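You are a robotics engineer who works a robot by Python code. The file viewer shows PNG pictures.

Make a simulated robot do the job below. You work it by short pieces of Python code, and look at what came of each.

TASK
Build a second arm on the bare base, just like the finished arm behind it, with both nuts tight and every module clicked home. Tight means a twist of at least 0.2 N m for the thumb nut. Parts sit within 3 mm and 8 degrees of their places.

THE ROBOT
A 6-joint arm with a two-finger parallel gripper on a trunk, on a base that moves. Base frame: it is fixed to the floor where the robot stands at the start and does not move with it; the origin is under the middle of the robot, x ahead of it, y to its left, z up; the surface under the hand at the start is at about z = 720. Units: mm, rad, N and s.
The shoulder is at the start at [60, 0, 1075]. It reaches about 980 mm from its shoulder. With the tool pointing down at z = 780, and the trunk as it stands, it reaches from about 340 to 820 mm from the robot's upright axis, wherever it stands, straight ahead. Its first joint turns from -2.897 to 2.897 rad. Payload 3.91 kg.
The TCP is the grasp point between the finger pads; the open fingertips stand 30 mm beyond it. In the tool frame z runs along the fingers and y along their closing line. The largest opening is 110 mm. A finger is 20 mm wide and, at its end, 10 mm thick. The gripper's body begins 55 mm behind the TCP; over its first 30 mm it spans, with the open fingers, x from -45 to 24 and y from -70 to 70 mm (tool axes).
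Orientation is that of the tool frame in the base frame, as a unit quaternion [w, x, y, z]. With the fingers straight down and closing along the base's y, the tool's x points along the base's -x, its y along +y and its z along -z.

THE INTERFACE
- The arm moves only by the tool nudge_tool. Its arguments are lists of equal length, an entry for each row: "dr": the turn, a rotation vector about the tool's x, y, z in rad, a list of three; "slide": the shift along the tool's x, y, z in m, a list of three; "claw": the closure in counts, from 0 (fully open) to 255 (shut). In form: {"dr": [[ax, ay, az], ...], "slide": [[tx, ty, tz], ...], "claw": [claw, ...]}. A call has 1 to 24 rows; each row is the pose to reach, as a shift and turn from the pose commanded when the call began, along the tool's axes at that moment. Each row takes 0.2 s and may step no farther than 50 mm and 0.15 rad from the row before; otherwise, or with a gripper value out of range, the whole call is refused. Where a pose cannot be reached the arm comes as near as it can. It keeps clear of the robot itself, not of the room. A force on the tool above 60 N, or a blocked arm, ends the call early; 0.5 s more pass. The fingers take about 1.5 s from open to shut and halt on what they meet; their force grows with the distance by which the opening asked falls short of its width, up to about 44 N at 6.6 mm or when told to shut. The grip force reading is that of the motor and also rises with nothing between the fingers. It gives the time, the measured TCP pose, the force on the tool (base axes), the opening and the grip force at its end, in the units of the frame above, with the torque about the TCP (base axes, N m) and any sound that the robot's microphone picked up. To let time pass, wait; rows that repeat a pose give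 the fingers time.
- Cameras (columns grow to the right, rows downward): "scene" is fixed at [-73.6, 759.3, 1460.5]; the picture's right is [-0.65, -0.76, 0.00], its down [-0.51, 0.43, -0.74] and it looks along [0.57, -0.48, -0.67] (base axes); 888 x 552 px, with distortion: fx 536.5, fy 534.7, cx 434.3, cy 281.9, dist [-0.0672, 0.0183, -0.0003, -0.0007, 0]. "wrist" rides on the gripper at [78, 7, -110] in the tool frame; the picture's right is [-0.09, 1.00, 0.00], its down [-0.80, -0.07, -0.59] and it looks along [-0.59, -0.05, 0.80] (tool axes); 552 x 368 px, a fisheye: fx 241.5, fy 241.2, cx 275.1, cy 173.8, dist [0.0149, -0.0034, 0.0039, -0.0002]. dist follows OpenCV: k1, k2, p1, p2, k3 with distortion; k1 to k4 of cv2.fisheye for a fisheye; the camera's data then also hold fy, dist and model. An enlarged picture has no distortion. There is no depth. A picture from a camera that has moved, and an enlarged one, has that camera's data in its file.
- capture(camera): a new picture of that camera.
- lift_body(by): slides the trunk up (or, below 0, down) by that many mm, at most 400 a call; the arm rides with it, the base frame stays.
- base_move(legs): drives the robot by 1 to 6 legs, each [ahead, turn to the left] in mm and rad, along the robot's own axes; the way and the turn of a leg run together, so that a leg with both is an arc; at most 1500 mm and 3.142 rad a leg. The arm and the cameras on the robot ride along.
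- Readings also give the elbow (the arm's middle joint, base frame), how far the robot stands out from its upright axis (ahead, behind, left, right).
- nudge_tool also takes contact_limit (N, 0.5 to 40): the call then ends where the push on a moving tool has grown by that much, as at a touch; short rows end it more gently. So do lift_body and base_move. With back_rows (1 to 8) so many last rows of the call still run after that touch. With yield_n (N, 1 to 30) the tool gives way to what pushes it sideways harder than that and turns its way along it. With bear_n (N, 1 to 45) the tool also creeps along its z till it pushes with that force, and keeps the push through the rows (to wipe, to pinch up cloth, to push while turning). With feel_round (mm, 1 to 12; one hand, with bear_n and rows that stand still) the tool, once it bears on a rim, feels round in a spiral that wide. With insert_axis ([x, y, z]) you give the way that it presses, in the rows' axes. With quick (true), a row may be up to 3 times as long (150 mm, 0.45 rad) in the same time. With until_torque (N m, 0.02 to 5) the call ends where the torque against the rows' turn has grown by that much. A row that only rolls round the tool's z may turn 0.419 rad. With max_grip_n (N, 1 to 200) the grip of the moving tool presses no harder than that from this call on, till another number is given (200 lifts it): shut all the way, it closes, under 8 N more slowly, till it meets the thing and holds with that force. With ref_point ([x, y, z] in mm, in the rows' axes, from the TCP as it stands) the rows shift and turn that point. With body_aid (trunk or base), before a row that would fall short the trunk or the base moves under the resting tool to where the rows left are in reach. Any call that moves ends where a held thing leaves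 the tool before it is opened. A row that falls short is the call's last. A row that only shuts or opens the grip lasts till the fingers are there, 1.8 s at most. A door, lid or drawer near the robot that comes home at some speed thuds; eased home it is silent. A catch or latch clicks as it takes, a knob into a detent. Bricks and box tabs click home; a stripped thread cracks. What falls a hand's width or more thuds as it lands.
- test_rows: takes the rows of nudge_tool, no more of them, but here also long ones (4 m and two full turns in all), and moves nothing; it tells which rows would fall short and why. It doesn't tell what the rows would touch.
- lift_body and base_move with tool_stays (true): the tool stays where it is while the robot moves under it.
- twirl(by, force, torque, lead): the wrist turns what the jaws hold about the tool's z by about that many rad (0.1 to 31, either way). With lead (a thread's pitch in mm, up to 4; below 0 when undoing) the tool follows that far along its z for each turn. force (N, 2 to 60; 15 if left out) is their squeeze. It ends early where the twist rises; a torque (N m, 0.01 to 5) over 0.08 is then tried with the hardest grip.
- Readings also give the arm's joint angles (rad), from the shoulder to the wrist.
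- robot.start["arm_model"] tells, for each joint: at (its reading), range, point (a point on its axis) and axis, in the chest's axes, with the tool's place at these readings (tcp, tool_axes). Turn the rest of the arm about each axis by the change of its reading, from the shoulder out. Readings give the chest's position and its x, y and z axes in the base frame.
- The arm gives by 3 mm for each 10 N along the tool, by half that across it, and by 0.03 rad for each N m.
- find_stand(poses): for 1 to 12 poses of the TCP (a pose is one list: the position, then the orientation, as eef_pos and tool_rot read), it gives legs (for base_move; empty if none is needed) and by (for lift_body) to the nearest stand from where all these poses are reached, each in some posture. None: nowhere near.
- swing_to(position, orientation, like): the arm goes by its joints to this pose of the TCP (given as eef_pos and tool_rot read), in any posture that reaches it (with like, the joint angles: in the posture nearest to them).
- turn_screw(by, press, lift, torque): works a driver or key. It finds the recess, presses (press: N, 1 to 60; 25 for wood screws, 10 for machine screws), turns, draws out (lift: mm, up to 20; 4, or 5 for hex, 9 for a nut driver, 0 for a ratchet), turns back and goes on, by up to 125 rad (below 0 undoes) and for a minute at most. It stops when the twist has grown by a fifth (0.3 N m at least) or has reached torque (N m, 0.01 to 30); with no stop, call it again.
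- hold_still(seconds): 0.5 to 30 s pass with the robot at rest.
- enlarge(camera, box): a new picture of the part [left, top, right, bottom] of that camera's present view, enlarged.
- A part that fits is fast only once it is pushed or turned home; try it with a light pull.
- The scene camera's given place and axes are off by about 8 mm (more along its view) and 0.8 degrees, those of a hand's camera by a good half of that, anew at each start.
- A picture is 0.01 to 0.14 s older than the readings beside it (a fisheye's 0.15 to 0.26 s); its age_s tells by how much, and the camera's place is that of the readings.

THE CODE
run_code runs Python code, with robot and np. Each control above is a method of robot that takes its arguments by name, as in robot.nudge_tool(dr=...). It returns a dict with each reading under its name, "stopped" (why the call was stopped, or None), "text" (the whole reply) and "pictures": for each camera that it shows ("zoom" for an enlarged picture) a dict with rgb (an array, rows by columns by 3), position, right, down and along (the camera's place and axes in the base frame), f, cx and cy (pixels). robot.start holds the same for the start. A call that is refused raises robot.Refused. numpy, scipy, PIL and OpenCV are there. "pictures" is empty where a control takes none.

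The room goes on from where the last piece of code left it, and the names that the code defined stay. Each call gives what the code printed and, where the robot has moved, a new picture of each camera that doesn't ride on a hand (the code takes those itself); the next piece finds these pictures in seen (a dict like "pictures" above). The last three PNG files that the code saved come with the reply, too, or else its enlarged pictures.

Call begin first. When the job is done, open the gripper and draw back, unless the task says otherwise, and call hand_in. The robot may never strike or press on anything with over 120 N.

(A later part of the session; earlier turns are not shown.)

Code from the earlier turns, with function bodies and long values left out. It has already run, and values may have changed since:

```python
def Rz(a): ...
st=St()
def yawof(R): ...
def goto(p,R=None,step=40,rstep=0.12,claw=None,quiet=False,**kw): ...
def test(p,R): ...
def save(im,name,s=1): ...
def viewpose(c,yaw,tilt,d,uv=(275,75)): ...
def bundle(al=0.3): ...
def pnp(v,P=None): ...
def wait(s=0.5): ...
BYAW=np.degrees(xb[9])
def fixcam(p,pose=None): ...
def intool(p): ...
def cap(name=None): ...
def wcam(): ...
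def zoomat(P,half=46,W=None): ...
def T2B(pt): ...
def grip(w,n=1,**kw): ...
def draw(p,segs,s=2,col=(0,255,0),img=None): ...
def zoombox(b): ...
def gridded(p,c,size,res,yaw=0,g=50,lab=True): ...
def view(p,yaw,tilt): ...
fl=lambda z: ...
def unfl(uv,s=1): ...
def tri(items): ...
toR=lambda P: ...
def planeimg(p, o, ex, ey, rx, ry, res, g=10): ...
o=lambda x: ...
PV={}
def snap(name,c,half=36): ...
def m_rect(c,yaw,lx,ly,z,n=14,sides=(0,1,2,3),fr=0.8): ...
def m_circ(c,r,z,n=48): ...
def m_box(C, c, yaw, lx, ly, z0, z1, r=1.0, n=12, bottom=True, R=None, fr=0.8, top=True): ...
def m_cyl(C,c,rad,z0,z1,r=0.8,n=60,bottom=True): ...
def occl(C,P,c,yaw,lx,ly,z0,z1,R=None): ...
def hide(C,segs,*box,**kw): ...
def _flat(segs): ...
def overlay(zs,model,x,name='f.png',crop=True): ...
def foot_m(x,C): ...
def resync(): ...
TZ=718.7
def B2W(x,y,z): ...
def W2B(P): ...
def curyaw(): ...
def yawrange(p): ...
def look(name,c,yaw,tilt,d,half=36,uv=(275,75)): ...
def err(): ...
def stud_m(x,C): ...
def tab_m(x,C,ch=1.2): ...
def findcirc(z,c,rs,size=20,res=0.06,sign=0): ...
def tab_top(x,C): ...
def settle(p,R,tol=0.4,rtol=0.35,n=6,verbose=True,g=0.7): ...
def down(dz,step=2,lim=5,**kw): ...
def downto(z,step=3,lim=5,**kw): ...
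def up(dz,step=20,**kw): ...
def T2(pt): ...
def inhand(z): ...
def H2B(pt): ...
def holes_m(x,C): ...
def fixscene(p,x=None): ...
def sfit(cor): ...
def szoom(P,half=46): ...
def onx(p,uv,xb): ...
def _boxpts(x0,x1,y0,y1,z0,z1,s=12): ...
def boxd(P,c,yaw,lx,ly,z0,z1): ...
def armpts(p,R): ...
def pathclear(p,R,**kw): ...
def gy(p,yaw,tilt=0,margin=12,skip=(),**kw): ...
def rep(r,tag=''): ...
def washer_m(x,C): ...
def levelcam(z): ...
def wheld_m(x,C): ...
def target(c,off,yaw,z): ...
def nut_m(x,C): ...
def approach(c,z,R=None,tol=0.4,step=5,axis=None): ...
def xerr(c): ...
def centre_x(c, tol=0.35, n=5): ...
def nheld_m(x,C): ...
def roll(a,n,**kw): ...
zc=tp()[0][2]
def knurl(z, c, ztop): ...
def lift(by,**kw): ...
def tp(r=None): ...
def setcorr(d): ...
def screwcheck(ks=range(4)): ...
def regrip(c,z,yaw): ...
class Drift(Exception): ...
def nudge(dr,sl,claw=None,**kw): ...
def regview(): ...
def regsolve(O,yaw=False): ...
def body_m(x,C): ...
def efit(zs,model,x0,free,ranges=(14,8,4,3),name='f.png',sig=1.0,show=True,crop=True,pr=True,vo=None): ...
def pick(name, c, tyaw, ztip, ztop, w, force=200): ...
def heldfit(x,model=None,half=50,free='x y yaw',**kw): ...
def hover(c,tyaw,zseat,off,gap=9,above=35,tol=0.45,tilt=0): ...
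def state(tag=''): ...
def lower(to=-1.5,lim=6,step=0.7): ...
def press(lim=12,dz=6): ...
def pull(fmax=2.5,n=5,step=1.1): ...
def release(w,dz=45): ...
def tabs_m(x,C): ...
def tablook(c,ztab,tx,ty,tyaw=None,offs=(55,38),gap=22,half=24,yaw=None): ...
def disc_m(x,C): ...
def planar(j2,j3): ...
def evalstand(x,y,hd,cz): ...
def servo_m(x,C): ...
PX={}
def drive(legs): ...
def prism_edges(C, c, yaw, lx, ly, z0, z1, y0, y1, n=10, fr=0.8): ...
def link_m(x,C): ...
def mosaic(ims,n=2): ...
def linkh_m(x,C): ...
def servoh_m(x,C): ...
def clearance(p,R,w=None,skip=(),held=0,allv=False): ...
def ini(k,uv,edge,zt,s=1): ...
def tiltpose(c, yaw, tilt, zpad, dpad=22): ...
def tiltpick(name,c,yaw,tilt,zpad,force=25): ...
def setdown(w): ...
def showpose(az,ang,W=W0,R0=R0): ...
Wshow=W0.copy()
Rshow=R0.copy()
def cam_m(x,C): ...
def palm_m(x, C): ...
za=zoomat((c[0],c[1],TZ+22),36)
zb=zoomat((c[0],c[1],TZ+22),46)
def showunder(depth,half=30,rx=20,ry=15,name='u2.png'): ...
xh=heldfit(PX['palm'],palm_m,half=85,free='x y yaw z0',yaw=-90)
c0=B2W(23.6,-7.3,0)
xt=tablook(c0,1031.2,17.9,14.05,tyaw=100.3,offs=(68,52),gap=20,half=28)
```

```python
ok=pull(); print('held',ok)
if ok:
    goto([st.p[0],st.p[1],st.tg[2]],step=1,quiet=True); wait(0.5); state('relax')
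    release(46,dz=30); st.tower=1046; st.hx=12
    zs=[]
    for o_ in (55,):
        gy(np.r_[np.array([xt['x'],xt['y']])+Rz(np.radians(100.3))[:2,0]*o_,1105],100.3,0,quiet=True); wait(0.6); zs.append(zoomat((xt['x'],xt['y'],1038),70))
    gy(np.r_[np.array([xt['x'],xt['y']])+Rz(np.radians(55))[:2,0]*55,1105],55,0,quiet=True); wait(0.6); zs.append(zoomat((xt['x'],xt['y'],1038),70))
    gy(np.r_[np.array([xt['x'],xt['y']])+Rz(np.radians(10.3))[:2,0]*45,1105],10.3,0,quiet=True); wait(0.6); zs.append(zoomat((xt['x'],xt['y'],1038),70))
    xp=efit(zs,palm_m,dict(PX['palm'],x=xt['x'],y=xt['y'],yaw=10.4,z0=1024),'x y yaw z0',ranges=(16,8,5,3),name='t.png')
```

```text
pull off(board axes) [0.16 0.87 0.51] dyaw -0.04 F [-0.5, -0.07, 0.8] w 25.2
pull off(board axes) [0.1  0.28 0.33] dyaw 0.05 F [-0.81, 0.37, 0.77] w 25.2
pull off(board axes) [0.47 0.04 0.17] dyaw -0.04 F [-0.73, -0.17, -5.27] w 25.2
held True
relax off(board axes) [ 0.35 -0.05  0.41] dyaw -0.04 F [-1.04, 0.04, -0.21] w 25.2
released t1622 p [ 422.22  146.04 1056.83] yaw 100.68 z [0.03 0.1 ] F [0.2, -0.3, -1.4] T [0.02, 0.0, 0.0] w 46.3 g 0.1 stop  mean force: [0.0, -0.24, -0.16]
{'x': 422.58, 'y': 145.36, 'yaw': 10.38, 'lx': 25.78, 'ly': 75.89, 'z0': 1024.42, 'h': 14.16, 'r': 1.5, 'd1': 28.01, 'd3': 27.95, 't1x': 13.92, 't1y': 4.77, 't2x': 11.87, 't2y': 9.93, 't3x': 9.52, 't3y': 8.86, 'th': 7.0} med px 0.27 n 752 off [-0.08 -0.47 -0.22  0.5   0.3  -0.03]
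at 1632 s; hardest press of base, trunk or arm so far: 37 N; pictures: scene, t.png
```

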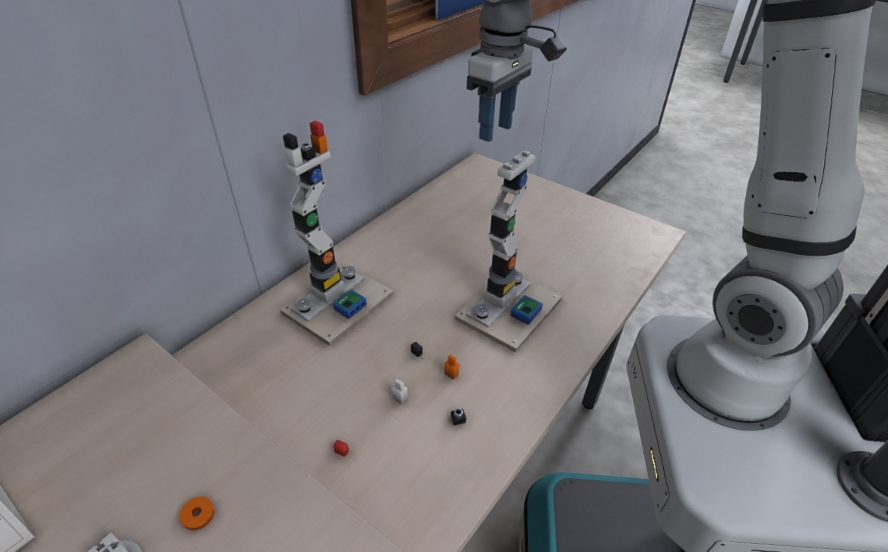

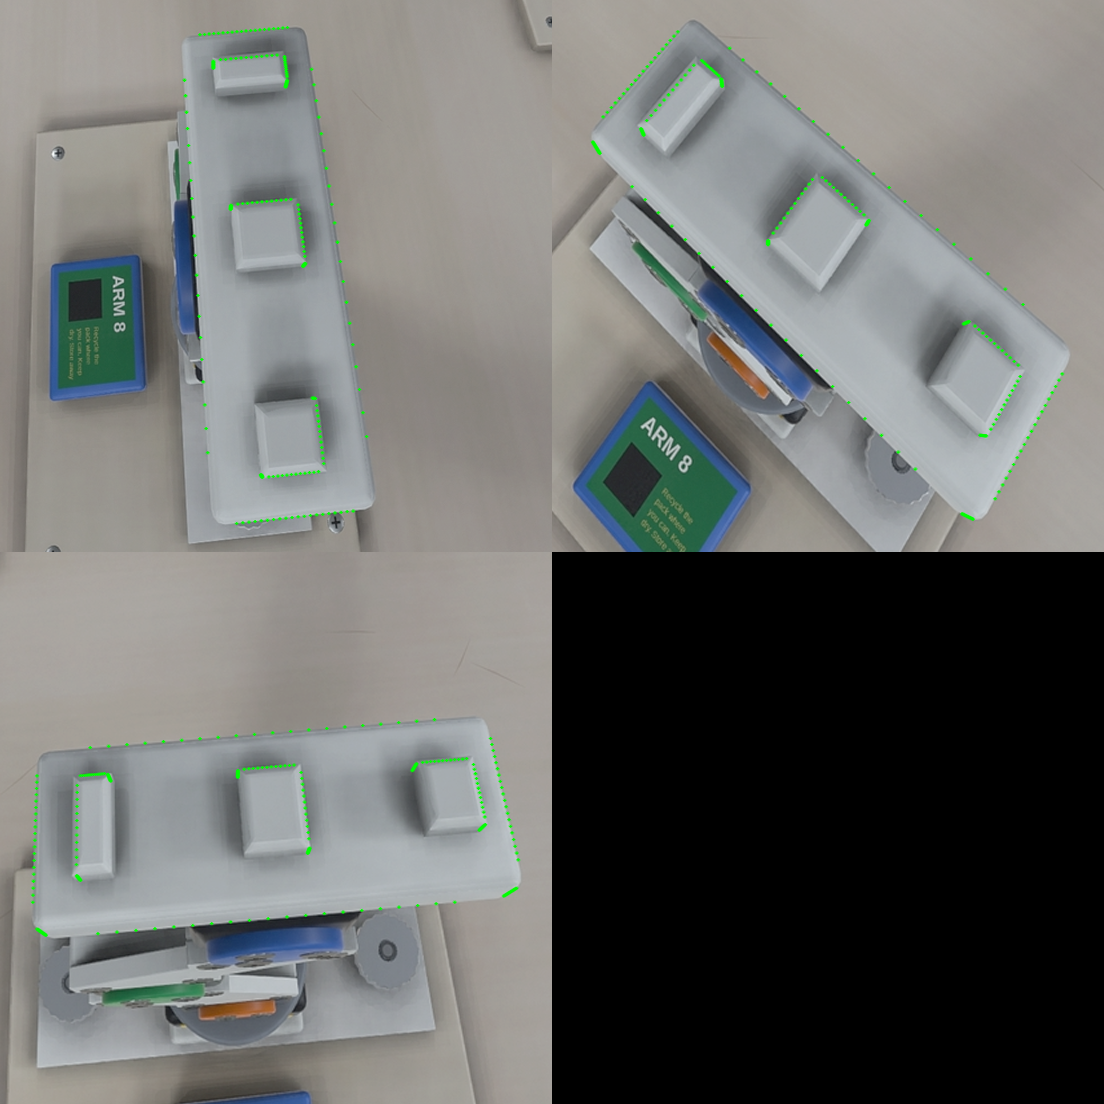

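```python
PALM=dict(xp)
gy((420,330,1105),50,0,quiet=True)
gy((400,420,900),50,0,quiet=True)
PV['whitef']=[]
cw=(371,446.2,TZ+24)
look('whitef',cw,30,0,215,half=40); look('whitef',cw,100.2,0,215,half=40,uv=(275,120))
x=efit(PV['whitef'],body_m,PX['whitef'],'x y yaw',ranges=(20,12,6,3),name='g.png'); PX['whitef']=x
pick('whitef',(x['x'],x['y']),x['yaw']+90,TZ+7,TZ+47,42,force=35)
xh=heldfit(x,free='x y yaw z0',yaw=-90)
```

```text
{'x': 370.83, 'y': 445.94, 'yaw': 10.42, 'lx': 22.26, 'ly': 17.11, 'z0': 718.7, 'h': 29.93, 'r': 1.5, 'tx': 14.15, 'ty': 7.11, 'th': 17.01} med px 0.24 n 220 off [-0.65 -0.26  0.65  0.26]
clear at grip (np.float64(56.353711416082426), 'cam')
centred 0 [0.29 0.07]
grip t1650 p [371.33 445.94 755.55] yaw 100.86 z [ 0.34 -0.12] F [0.5, -0.1, 0.7] T [-0.03, 0.01, -0.03] w 21.4 g 33.6 stop  mean force: [-0.06, -0.07, 0.32]
 t1651 p [371.49 446.07 755.55] yaw 100.80 z [ 0.39 -0.09] F [0.4, 1.8, 0.0] T [-0.01, 0.02, -0.02] w 21.4 g 33.1 stop  mean force: [-0.14, -0.09, 0.12]
lifted t1654 p [370.14 445.09 809.33] yaw 100.84 z [ 0.38 -0.08] F [0.2, 0.7, 0.7] T [-0.03, -0.02, 0.0] w 21.4 g 33.7 stop  mean force: [0.16, -0.05, -0.37]
{'x': -0.11, 'y': 0.26, 'yaw': -89.87, 'lx': 22.26, 'ly': 17.11, 'z0': -35.78, 'h': 29.93, 'r': 1.5, 'tx': 14.15, 'ty': 7.11, 'th': 17.01, 'w': 22.4} med px 0.40 n 61 off []
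at 1654 s; hardest press of base, trunk or arm so far: 37 N; pictures: scene, g.png, f.png
```

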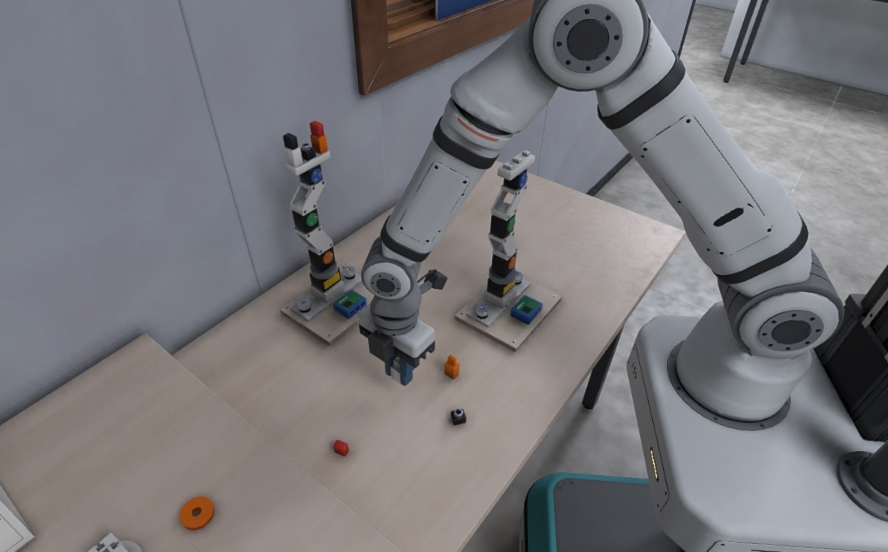

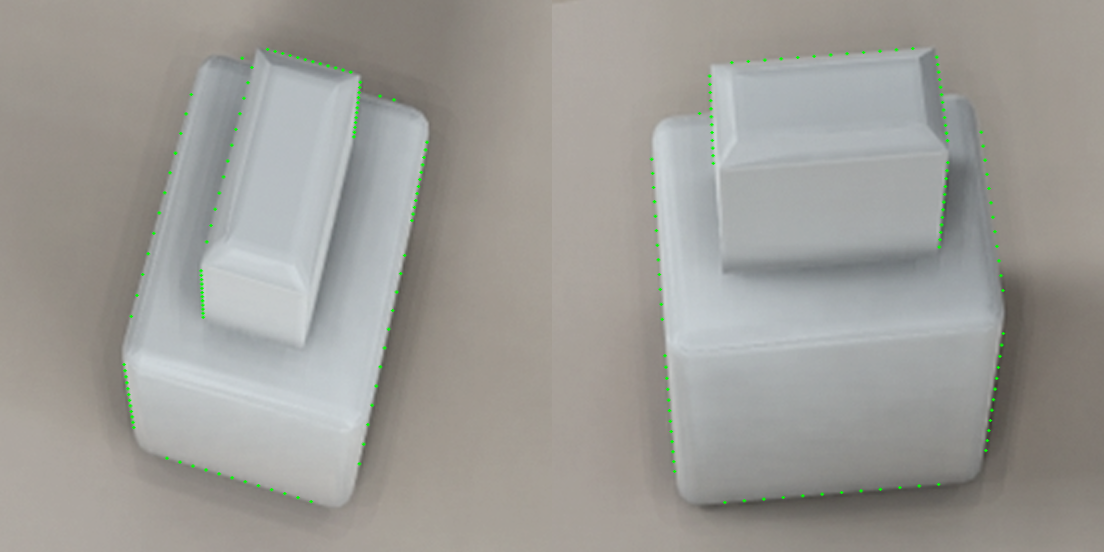

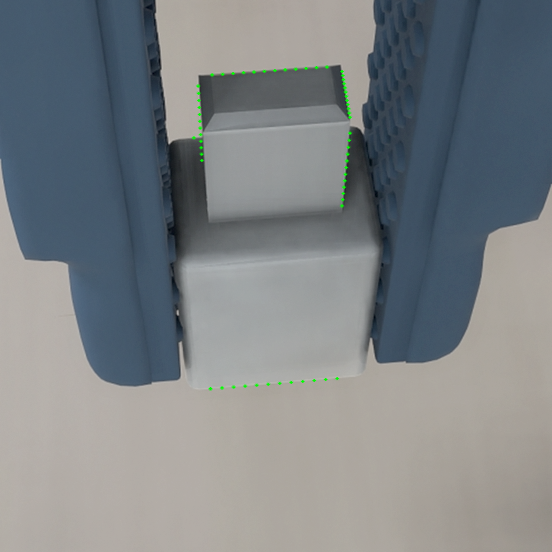

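```python
st.held=36.0
ey=Rz(np.radians(PALM['yaw']))[:2,1]; pc=np.array([PALM['x'],PALM['y']]); ZP=1038.3
gy((400,380,1000),100.4,0,quiet=True)
gy((410,300,1115),100.4,0,quiet=True)
hover(pc+28*ey,100.3,ZP,(xh['x'],xh['y']*0.5),gap=11,above=20)
def palm_part(x,C):
    b=palm_m(x,C); P,R=tp(); yw=yawof(R); w=st.last['width']
    b=hide(C,b,P[:2],yw,26,w+30,P[2]-st.held-1,P[2]+60)
    return b
wait(0.5); z=zoomat(np.r_[pc-8*ey,ZP],62)
xq=efit([z],palm_part,PALM,'x y',ranges=(10,6,3),name='t.png',crop=False)
print('palm seen at',xq['x']-PALM['x'],xq['y']-PALM['y'])
```

```text
settled 2 [ 0.11  0.2  -0.26] [ 0.08  0.37 -0.09]
{'x': 422.4, 'y': 146.12, 'yaw': 10.38, 'lx': 25.78, 'ly': 75.89, 'z0': 1024.42, 'h': 14.16, 'r': 1.5, 'd1': 28.01, 'd3': 27.95, 't1x': 13.92, 't1y': 4.77, 't2x': 11.87, 't2y': 9.93, 't3x': 9.52, 't3y': 8.86, 'th': 7.0} med px 0.28 n 188 off []
palm seen at -0.17905909147401644 0.7606828414542406
at 1666 s; hardest press of base, trunk or arm so far: 37 N; pictures: scene, t.png
```

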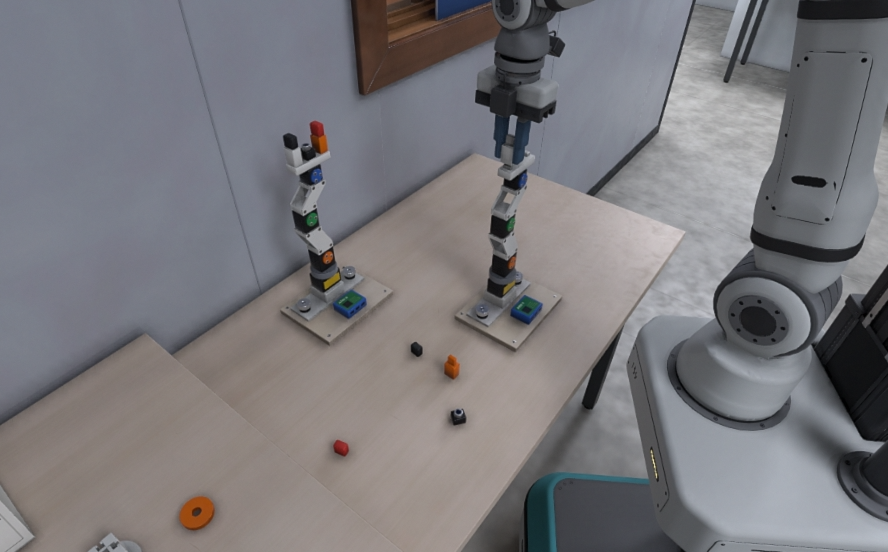

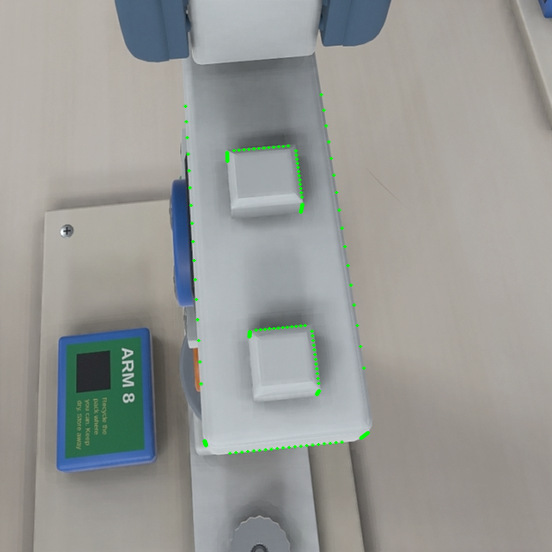

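```python
st.tg=st.tg+[-0.1,0.45,0]
settle(st.tg+[0,0,11],st.tR,tol=0.4,rtol=0.5)
e=lower(to=-1.5,lim=6)
```

```text
settled 5 [ 0.02  0.22 -1.77] [ 0.08  0.43 -0.09]
goto t1676 p [ 417.55  173.09 1074.91] yaw 100.43 z [ 0.33 -0.13] F [0.1, 0.2, 3.3] T [-0.04, 0.09, -0.02] w 21.4 g 33.1 stop  heard: snap
lower off(board axes) [-0.07 -0.38  0.51] dyaw 0.13 F [-0.5, 0.14, 2.75] w 21.4
at 1676 s; hardest press of base, trunk or arm so far: 37 N; pictures: scene
```

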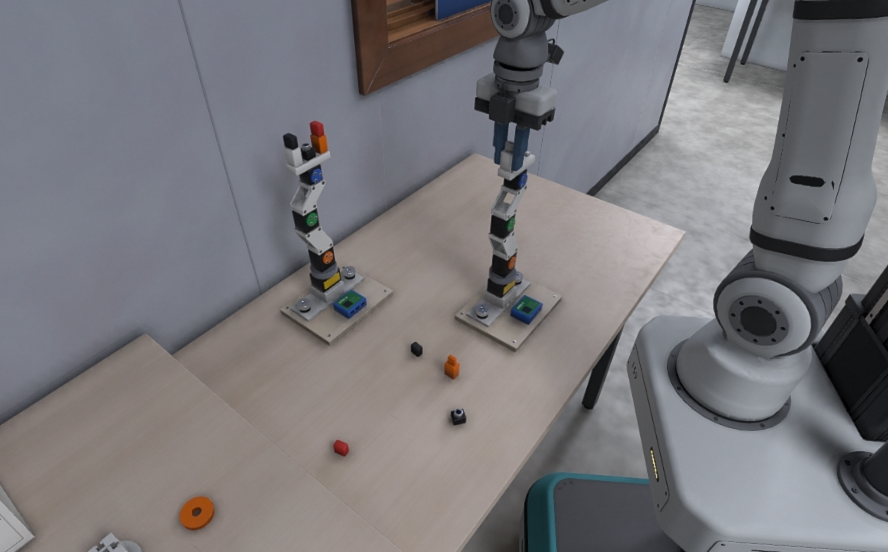

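```python
ok=pull(); print('held',ok); assert ok
goto([st.p[0],st.p[1],st.tg[2]+0.5],step=1,quiet=True); wait(0.5); state('relax')
release(42,dz=58); st.tower=1087
gy((410,330,1140),80,0,quiet=True)
gy((390,370,900),50,0,quiet=True)
PV['orangef']=[]
cw=(PX['orangef']['x'],PX['orangef']['y'],TZ+24)
look('orangef',cw,30,0,215,half=40); look('orangef',cw,100.2,0,215,half=40,uv=(275,120))
x=efit(PV['orangef'],body_m,PX['orangef'],'x y yaw',ranges=(30,20,12,6,3),name='g.png'); PX['orangef']=x
```

```text
pull off(board axes) [-0.74 -0.29  0.62] dyaw 0.13 F [-0.43, 0.1, 0.66] w 21.4
pull off(board axes) [ 0.49 -0.27  0.46] dyaw 0.15 F [-0.17, -0.32, -5.3] w 21.4
held True
relax off(board axes) [ 0.27 -0.33  0.52] dyaw 0.15 F [-0.5, 0.5, -3.2] w 21.4
released t1680 p [ 418.08  173.22 1075.58] yaw 100.45 z [0.08 0.  ] F [0.3, 0.6, -0.8] T [0.02, 0.02, 0.0] w 41.5 g 0.1 stop  mean force: [-0.04, 0.02, 0.47]
{'x': 352.26, 'y': 344.92, 'yaw': 9.35, 'lx': 21.93, 'ly': 16.35, 'z0': 718.7, 'h': 30.66, 'r': 1.5, 'tx': 13.93, 'ty': 6.53, 'th': 16.93} med px 0.46 n 221 off [ 0.16  0.06 -0.16 -0.06]
at 1693 s; hardest press of base, trunk or arm so far: 37 N; pictures: scene, g.png
```

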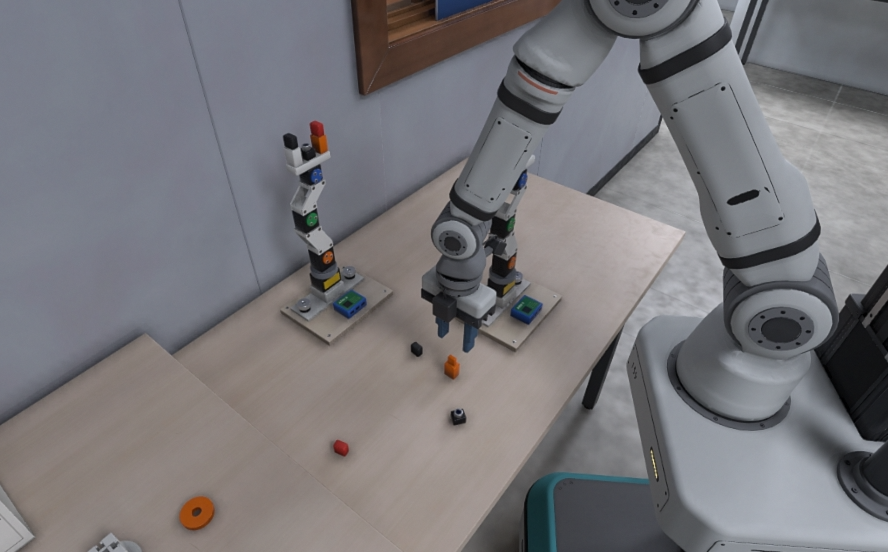

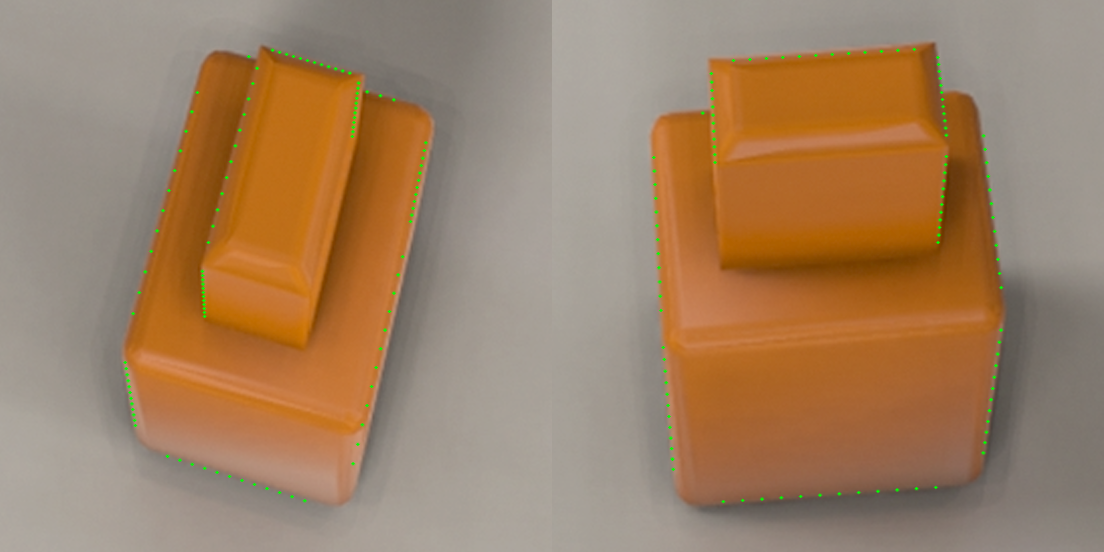

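```python
x=dict(PX['orangef'],lx=22.1,ly=17.0,h=30,tx=14.1,ty=7.0,th=17)
x=efit(PV['orangef'],body_m,x,'x y yaw',ranges=(8,5,3),name='g.png',show=False); PX['orangef']=x
pick('orangef',(x['x'],x['y']),x['yaw']+90,TZ+7,TZ+47,42,force=35)
xh=heldfit(x,free='x y yaw z0',yaw=-90)
```

```text
{'x': 352.29, 'y': 344.99, 'yaw': 10.27, 'lx': 22.1, 'ly': 17.0, 'z0': 718.7, 'h': 30.0, 'r': 1.5, 'tx': 14.1, 'ty': 7.0, 'th': 17.0} med px 0.25 n 220 off [ 0.06  0.22 -0.06 -0.22]
clear at grip (np.float64(32.33669035128573), 'blacktip')
centred 3 [-0.23  0.31]
grip t1704 p [352.71 345.35 756.65] yaw 100.72 z [0.4  0.02] F [-0.7, -0.7, 0.6] T [-0.01, 0.04, -0.01] w 21.4 g 33.3 stop  mean force: [0.07, -0.04, 0.52]
 t1705 p [352.68 345.42 756.67] yaw 100.61 z [0.39 0.04] F [-0.1, 0.4, 0.4] T [0.01, 0.04, 0.0] w 21.4 g 32.5 stop  mean force: [0.09, 0.09, 0.7]
lifted t1708 p [352.46 345.29 810.41] yaw 100.60 z [0.35 0.01] F [-0.1, -0.1, 0.0] T [-0.03, -0.01, -0.03] w 21.4 g 33.0 stop  mean force: [0.23, 0.05, -0.06]
{'x': -0.31, 'y': 0.01, 'yaw': -90.03, 'lx': 22.1, 'ly': 17.0, 'z0': -37.68, 'h': 30.0, 'r': 1.5, 'tx': 14.1, 'ty': 7.0, 'th': 17.0, 'w': 22.4} med px 0.25 n 61 off []
at 1708 s; hardest press of base, trunk or arm so far: 37 N; pictures: scene, f.png
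```

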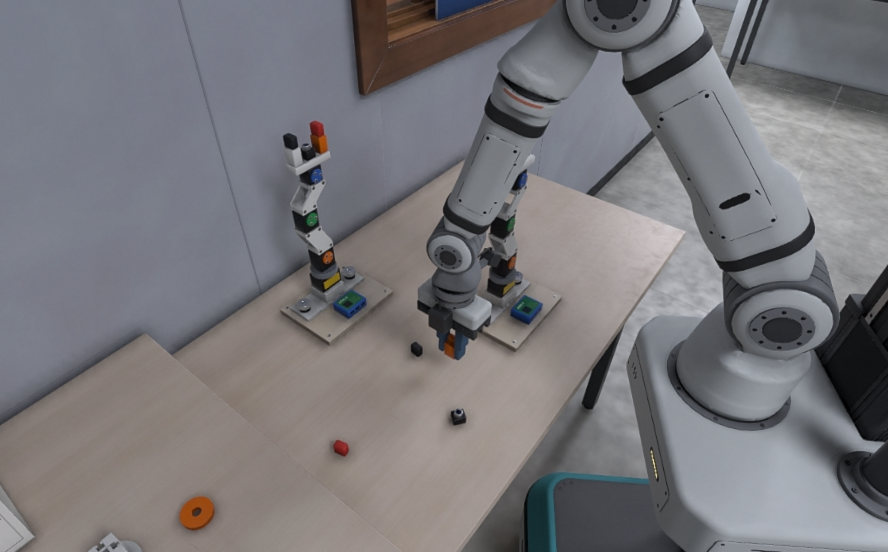

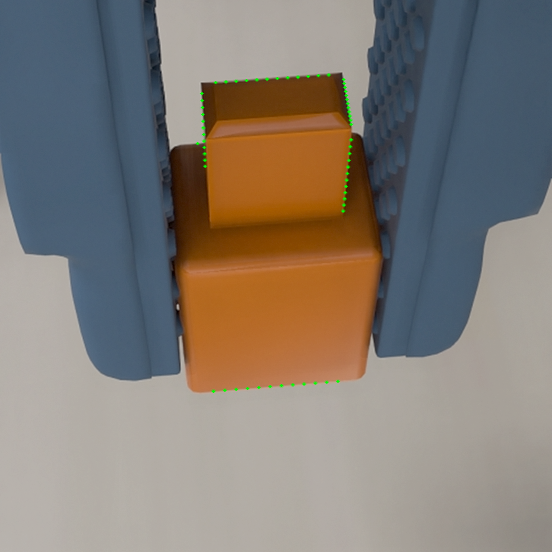

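```python
st.held=37.4
gy((370,350,1000),100.4,0,quiet=True)
gy((400,320,1150),100.4,0,quiet=True)
xt=tablook(pc-28*ey,ZP+7,9.5,8.9,tyaw=100.3,offs=(55,38),gap=16,half=20)
print('vs palm fit',np.array([xt['x'],xt['y']])-(pc-28*ey))
ct=(np.array([xt['x'],xt['y']])+pc-28*ey+[0,0.3])/2
hover(ct,100.4,ZP,(xh['x'],xh['y']),gap=11,above=52)
wait(0.5); z=zoomat(np.r_[ct,ZP],50); save(fl(z) if False else z['rgb'][::-1,::-1].copy(),'a.png')
```

```text
{'x': 427.51, 'y': 118.27, 'yaw': 14.5, 'tx': 9.5, 'ty': 8.9, 'z': 1045.3} med px 0.55 n 96 off [-0.04 -0.08  0.04  0.08]
tab in board [  23.68  -35.31 1045.3 ]
vs palm fit [-0.12  0.45]
settled 2 [ 0.09 -0.2  -1.04] [-0.07  0.37 -0.28]
at 1722 s; hardest press of base, trunk or arm so far: 37 N; pictures: scene, t.png, a.png
```

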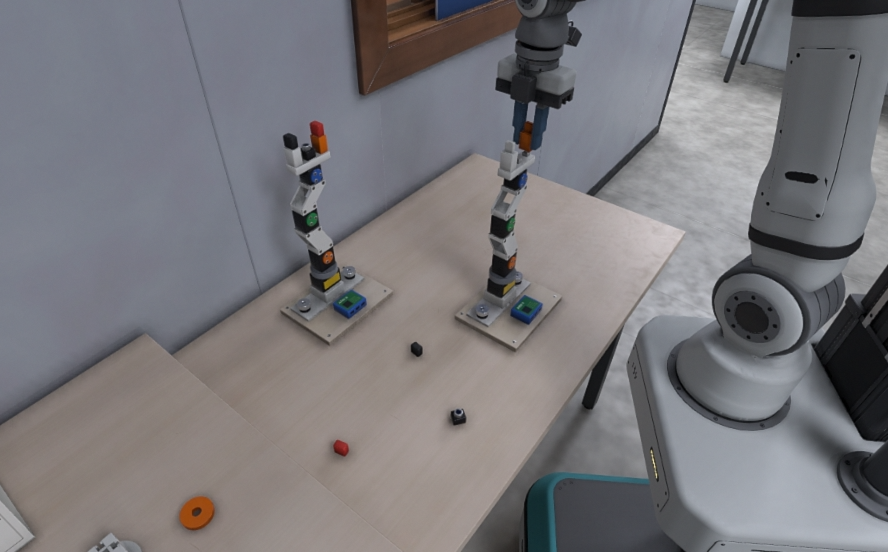

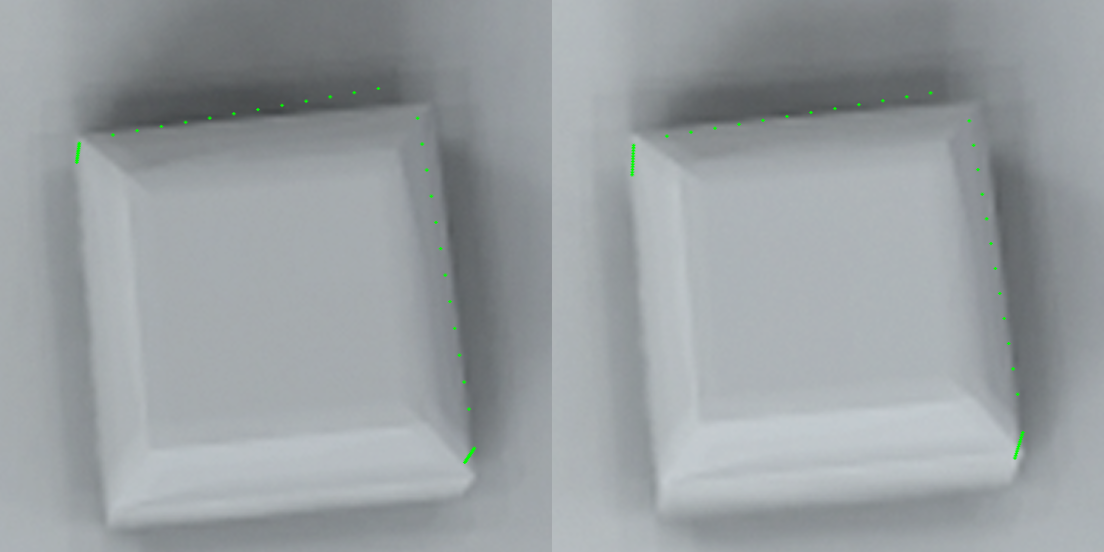

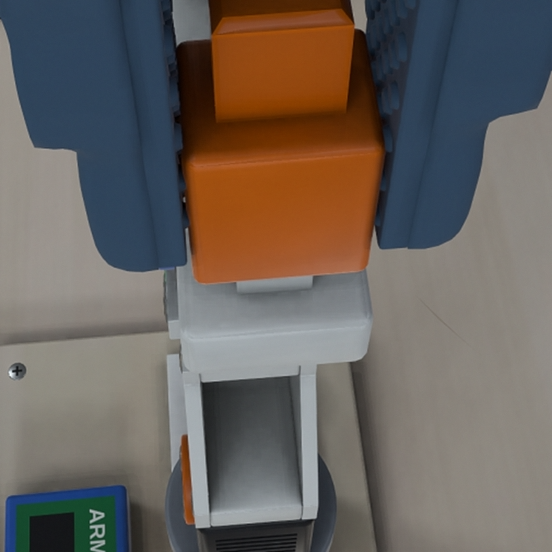

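```python
e=lower(to=-1.5,lim=6)
```

```text
goto t1726 p [ 426.98  118.74 1076.4 ] yaw 100.80 z [0.44 0.07] F [0.0, 0.1, 0.8] T [0.02, 0.02, 0.01] w 21.4 g 32.9 stop  heard: snap
lower off(board axes) [-0.58  0.35  0.6 ] dyaw 0.40 F [-0.1, -0.12, 1.36] w 21.4
at 1727 s; hardest press of base, trunk or arm so far: 37 N; pictures: scene
```

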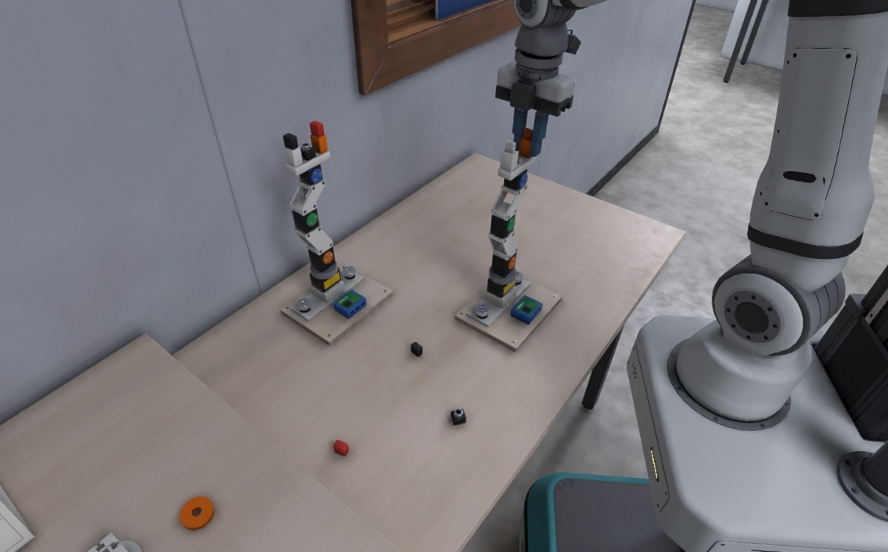

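```python
ok=pull(); print('held',ok); assert ok
goto([st.p[0],st.p[1],st.tg[2]+0.2],step=1,quiet=True); wait(0.5); state('relax')
release(42,dz=62)
gy((420,300,1150),40,0,quiet=True)
RT=np.array([656.79,402.0,0])+Rz(np.radians(BYAW))@[0,-7.5,0]; RT[2]=1055
za=szoom(RT,half=34); zb=szoom(np.r_[pc,1055],half=34); zc=szoom((275,400.6,730),half=20)
save(mosaic([za['rgb'],zb['rgb'],zc['rgb']],2),'a.png')
for yaw,tilt,d in ((10,-25,260),(10,-40,240),(10,0,200)):
    p,R=viewpose(RT,yaw,tilt,d,(275,120)); print(yaw,tilt,p.round(),clearance(p,R,allv=True),test(p,R)[:60])
```

```text
pull off(board axes) [-0.49  0.33  0.6 ] dyaw 0.28 F [0.22, -0.09, 0.85] w 21.4
pull off(board axes) [-0.85  0.18  0.5 ] dyaw 0.34 F [0.33, 0.09, -2.19] w 21.4
 t1729 p [ 427.38  117.73 1079.68] yaw 100.68 z [0.44 0.07] F [-0.4, 0.2, -0.5] T [0.01, -0.01, 0.0] w 21.4 g 32.8 stop  heard: pop
pull off(board axes) [-0.16 -0.65  3.8 ] dyaw 0.28 F [-0.18, 0.24, -0.3] w 21.4
held False
Traceback (most recent call last):
  File "code141", line 1, in <module>
    ok=pull(); print('held',ok); assert ok
                                        ^^
AssertionError
at 1730 s; hardest press of base, trunk or arm so far: 37 N; pictures: scene
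```

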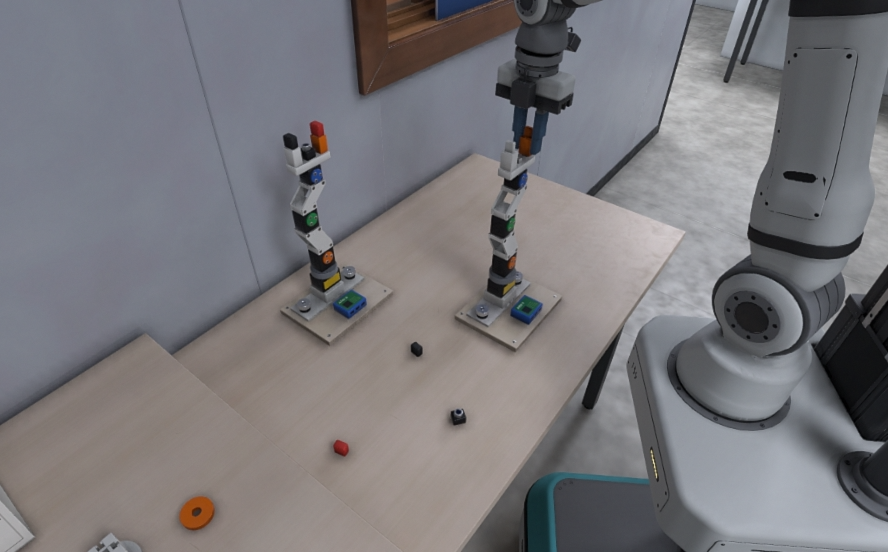

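```python
z=zoomat(np.r_[ct,ZP],50); save(z['rgb'][::-1,::-1].copy(),'a.png')
zb=szoom(np.r_[pc,1035],half=34); save(zb['rgb'],'b.png')
xq=efit([z],palm_part,PALM,'x y',ranges=(10,6,3),name='t.png',crop=False)
```

```text
{'x': 422.42, 'y': 145.3, 'yaw': 10.38, 'lx': 25.78, 'ly': 75.89, 'z0': 1024.42, 'h': 14.16, 'r': 1.5, 'd1': 28.01, 'd3': 27.95, 't1x': 13.92, 't1y': 4.77, 't2x': 11.87, 't2y': 9.93, 't3x': 9.52, 't3y': 8.86, 'th': 7.0} med px 0.24 n 39 off []
at 1730 s; hardest press of base, trunk or arm so far: 37 N; pictures: a.png, b.png, t.png
```

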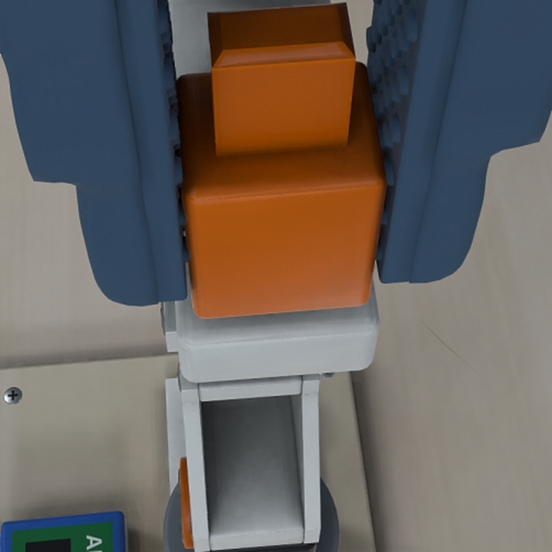

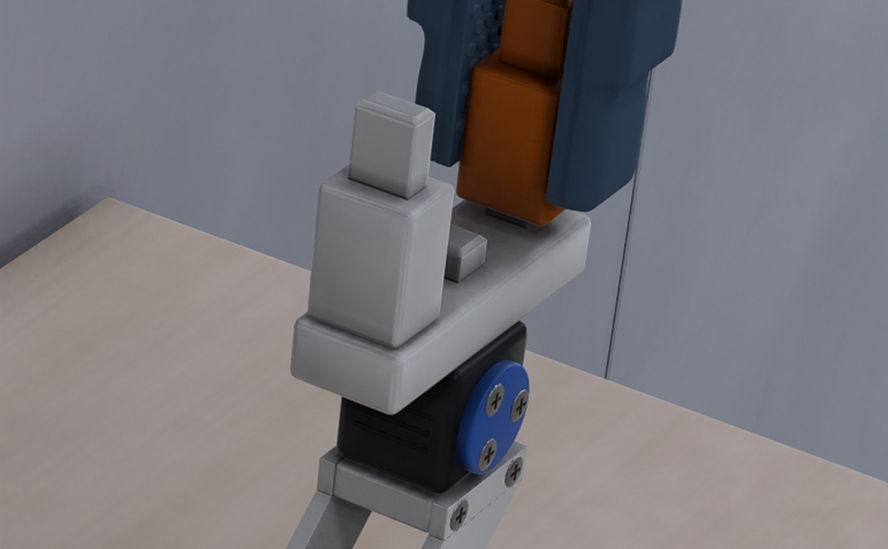

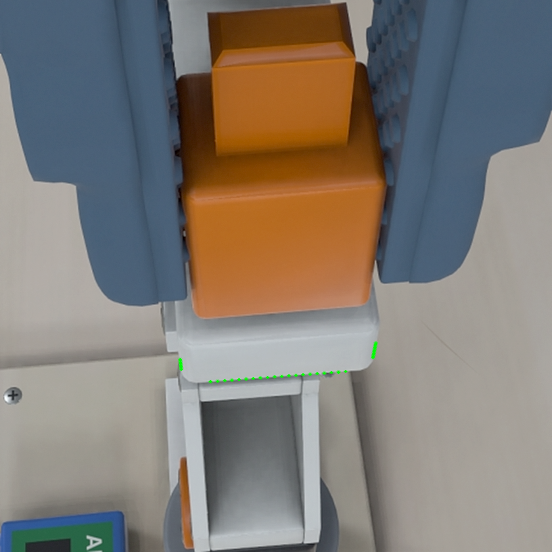

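```python
e=lower(to=-2.3,lim=7,step=0.6)
```

```text
goto t1732 p [ 426.34  118.42 1075.76] yaw 100.74 z [ 0.38 -0.03] F [-0.1, -0.6, 2.8] T [0.01, 0.02, 0.03] w 21.4 g 32.7 stop  
lower off(board axes) [-1.18  0.15 -0.02] dyaw 0.34 F [0.15, -0.59, 2.98] w 21.4
at 1732 s; hardest press of base, trunk or arm so far: 37 N; pictures: scene
```

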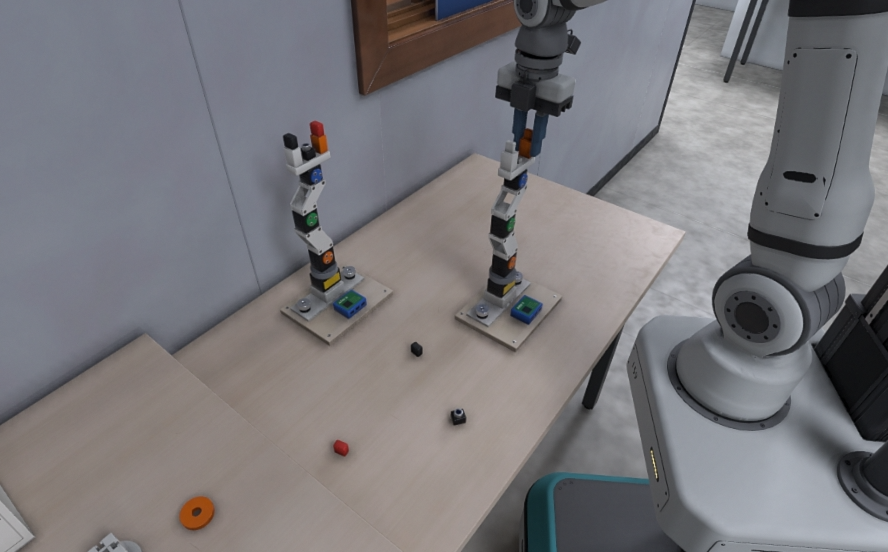

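```python
for i in range(4):
    r=goto(st.p+[0,0,-0.6],quiet=True); h='heard' in r['text']
    if h: rep(r)
    r2=wait(0.5); 
    if 'heard' in r2['text']: rep(r2); h=True
    state('press')
    if h or st.last['mean force'][2]>7.5: break
```

```text
press off(board axes) [-1.3   0.07  0.12] dyaw 0.34 F [0.09, -0.77, 5.19] w 21.4
press off(board axes) [-1.51 -0.67  0.02] dyaw 0.22 F [0.12, -0.74, 5.23] w 21.4
press off(board axes) [-0.58 -1.05  0.02] dyaw 0.34 F [-0.07, -0.45, 7.13] w 21.4
press off(board axes) [-0.49 -0.71 -0.08] dyaw 0.28 F [0.12, -0.73, 7.09] w 21.4
at 1735 s; hardest press of base, trunk or arm so far: 37 N; pictures: scene
```

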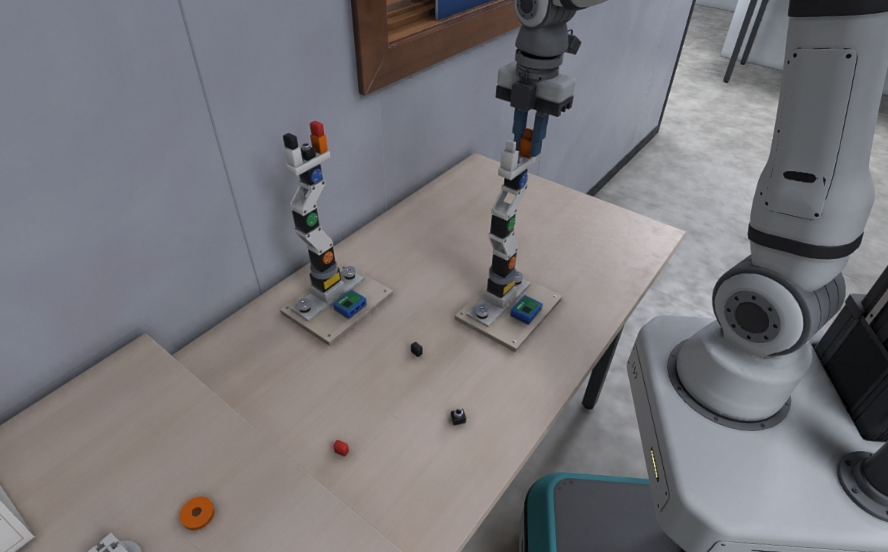

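```python
for i in range(16):
    r=goto(st.p+[0,0,0.6],quiet=True)
    if 'heard' in r['text']: rep(r)
    r2=wait(0.5)
    if 'heard' in r2['text']: rep(r2)
    state('ease')
    if st.last['mean force'][2]<-1.8 or tp()[0][2]-st.tg[2]>2.5: break
```

```text
ease off(board axes) [-0.49 -0.71 -0.08] dyaw 0.28 F [-0.08, -0.51, 7.49] w 21.4
ease off(board axes) [-0.49 -0.71 -0.08] dyaw 0.28 F [0.14, -0.42, 7.28] w 21.4
ease off(board axes) [-0.66 -0.53 -0.15] dyaw 0.28 F [-0.1, 0.03, 5.21] w 21.4
ease off(board axes) [-0.76 -0.52 -0.13] dyaw 0.28 F [0.24, -0.26, 5.15] w 21.4
ease off(board axes) [-0.56 -0.55 -0.21] dyaw 0.28 F [-0.18, 0.12, 2.79] w 21.4
ease off(board axes) [ 0.04 -0.2  -0.4 ] dyaw 0.34 F [-0.6, -0.33, 2.61] w 21.4
ease off(board axes) [0.27 0.12 0.41] dyaw 0.28 F [-0.12, -0.38, 0.92] w 21.4
ease off(board axes) [0.22 0.14 0.73] dyaw 0.28 F [0.22, -0.02, -0.5] w 21.4
ease off(board axes) [0.22 0.14 0.73] dyaw 0.28 F [0.03, 0.13, -0.12] w 21.4
ease off(board axes) [-0.42  1.21  2.1 ] dyaw 0.28 F [-0.02, 0.31, -0.32] w 21.4
ease off(board axes) [-0.42  1.21  2.12] dyaw 0.28 F [-0.08, -0.21, -0.21] w 21.4
ease off(board axes) [-0.47  1.23  2.46] dyaw 0.28 F [-0.13, 0.16, -0.08] w 21.4
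ease off(board axes) [-0.84  0.44  2.87] dyaw 0.28 F [0.55, 0.05, -0.06] w 21.4
at 1747 s; hardest press of base, trunk or arm so far: 37 N; pictures: scene
```

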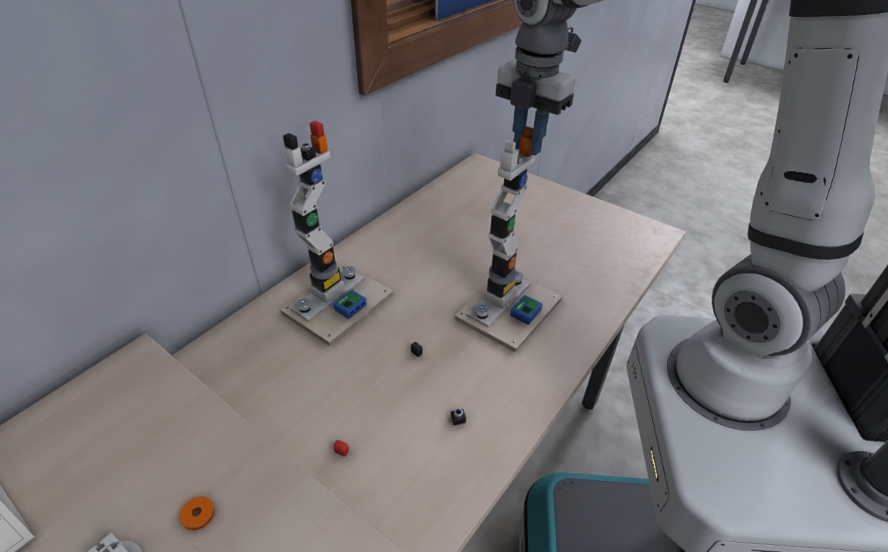

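```python
r=goto([st.p[0],st.p[1],st.tg[2]+18],step=1.5); wait(0.6)
z=zoomat(np.r_[ct,ZP],50); save(z['rgb'][::-1,::-1].copy(),'a.png')
xh=heldfit(PX['orangef'],free='x y yaw z0',yaw=-90)
st.tg=target(ct,(xh['x'],xh['y']),100.4,ZP+st.held)
goto(st.tg+[0,0,12],st.tR,step=2,quiet=True); wait(0.5)
settle(st.tg+[0,0,11],st.tR,tol=0.45,rtol=0.5)
e=lower(to=-1.5,lim=6)
```

```text
goto t1749 p [ 426.13  118.81 1094.07] yaw 100.69 z [0.38 0.07] F [0.9, 0.2, 0.0] T [-0.02, -0.02, 0.0] w 21.4 g 33.0 stop  
{'x': -0.28, 'y': -0.02, 'yaw': -90.46, 'lx': 22.1, 'ly': 17.0, 'z0': -37.81, 'h': 30.0, 'r': 1.5, 'tx': 14.1, 'ty': 7.0, 'th': 17.0, 'w': 22.4} med px 0.26 n 61 off []
settled 5 [-0.4   0.16 -1.47] [-0.03 -0.37 -0.22]
goto t1761 p [ 428.66  118.25 1076.47] yaw 100.62 z [-0.2   0.02] F [-0.5, -0.7, 0.5] T [0.01, 0.0, 0.0] w 21.4 g 33.1 stop  
lower off(board axes) [ 0.41 -0.24  0.09] dyaw 0.22 F [-0.19, 0.0, 0.54] w 21.4
at 1762 s; hardest press of base, trunk or arm so far: 37 N; pictures: scene, a.png, f.png
```

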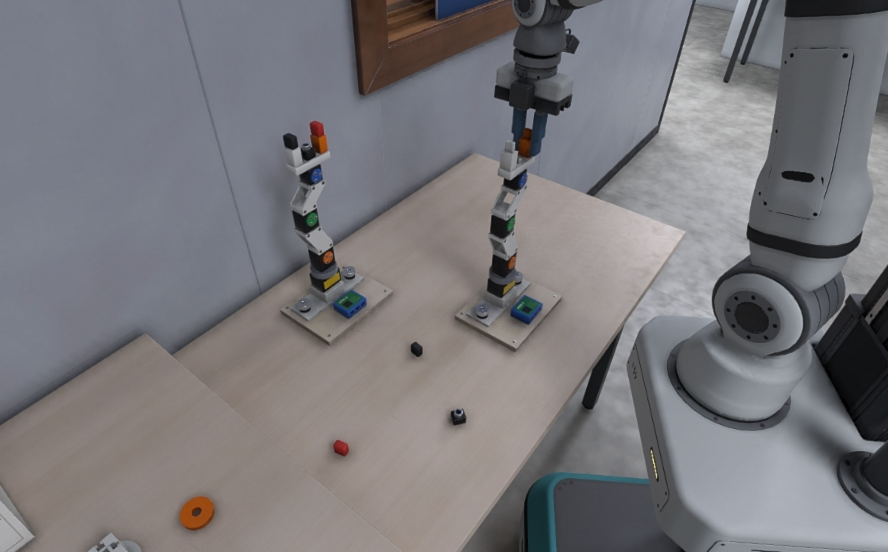

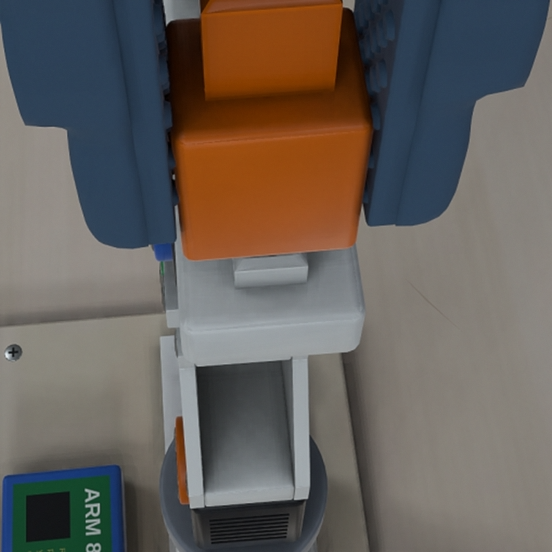

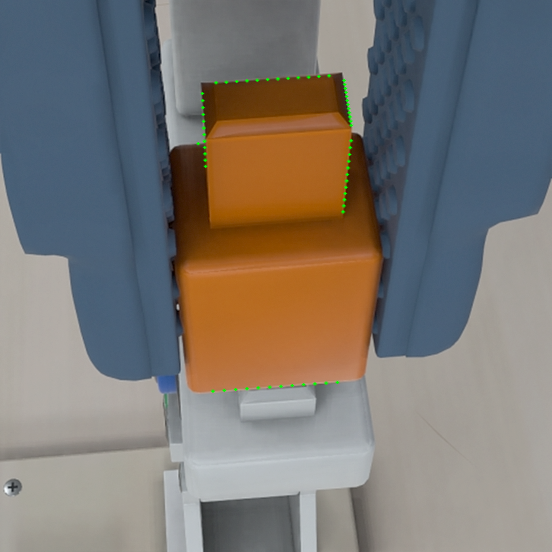

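```python
def presson(n=6,fmax=7.5,step=0.6):
    for i in range(n):
        r=goto(st.p+[0,0,-step],quiet=True); h='heard' in r['text']
        if h: rep(r)
        r2=wait(0.5)
        if 'heard' in r2['text']: rep(r2); h=True
        state('press')
        if h or st.last['mean force'][2]>fmax: break
    return h
print(st.tg, st.p, tp()[0])
presson()
```

```text
[ 427.5   118.47 1075.7 ] [ 429.07  117.06 1074.2 ] [ 427.95  118.3  1075.79]
 t1762 p [ 428.12  118.28 1075.02] yaw 100.62 z [-0.37  0.03] F [0.4, -0.3, 4.2] T [0.08, -0.04, 0.0] w 21.4 g 33.0 stop  heard: snap
press off(board axes) [ 0.37 -0.24 -0.72] dyaw 0.34 F [-0.03, 0.16, 2.82] w 21.4
at 1762 s; hardest press of base, trunk or arm so far: 37 N; pictures: scene
```

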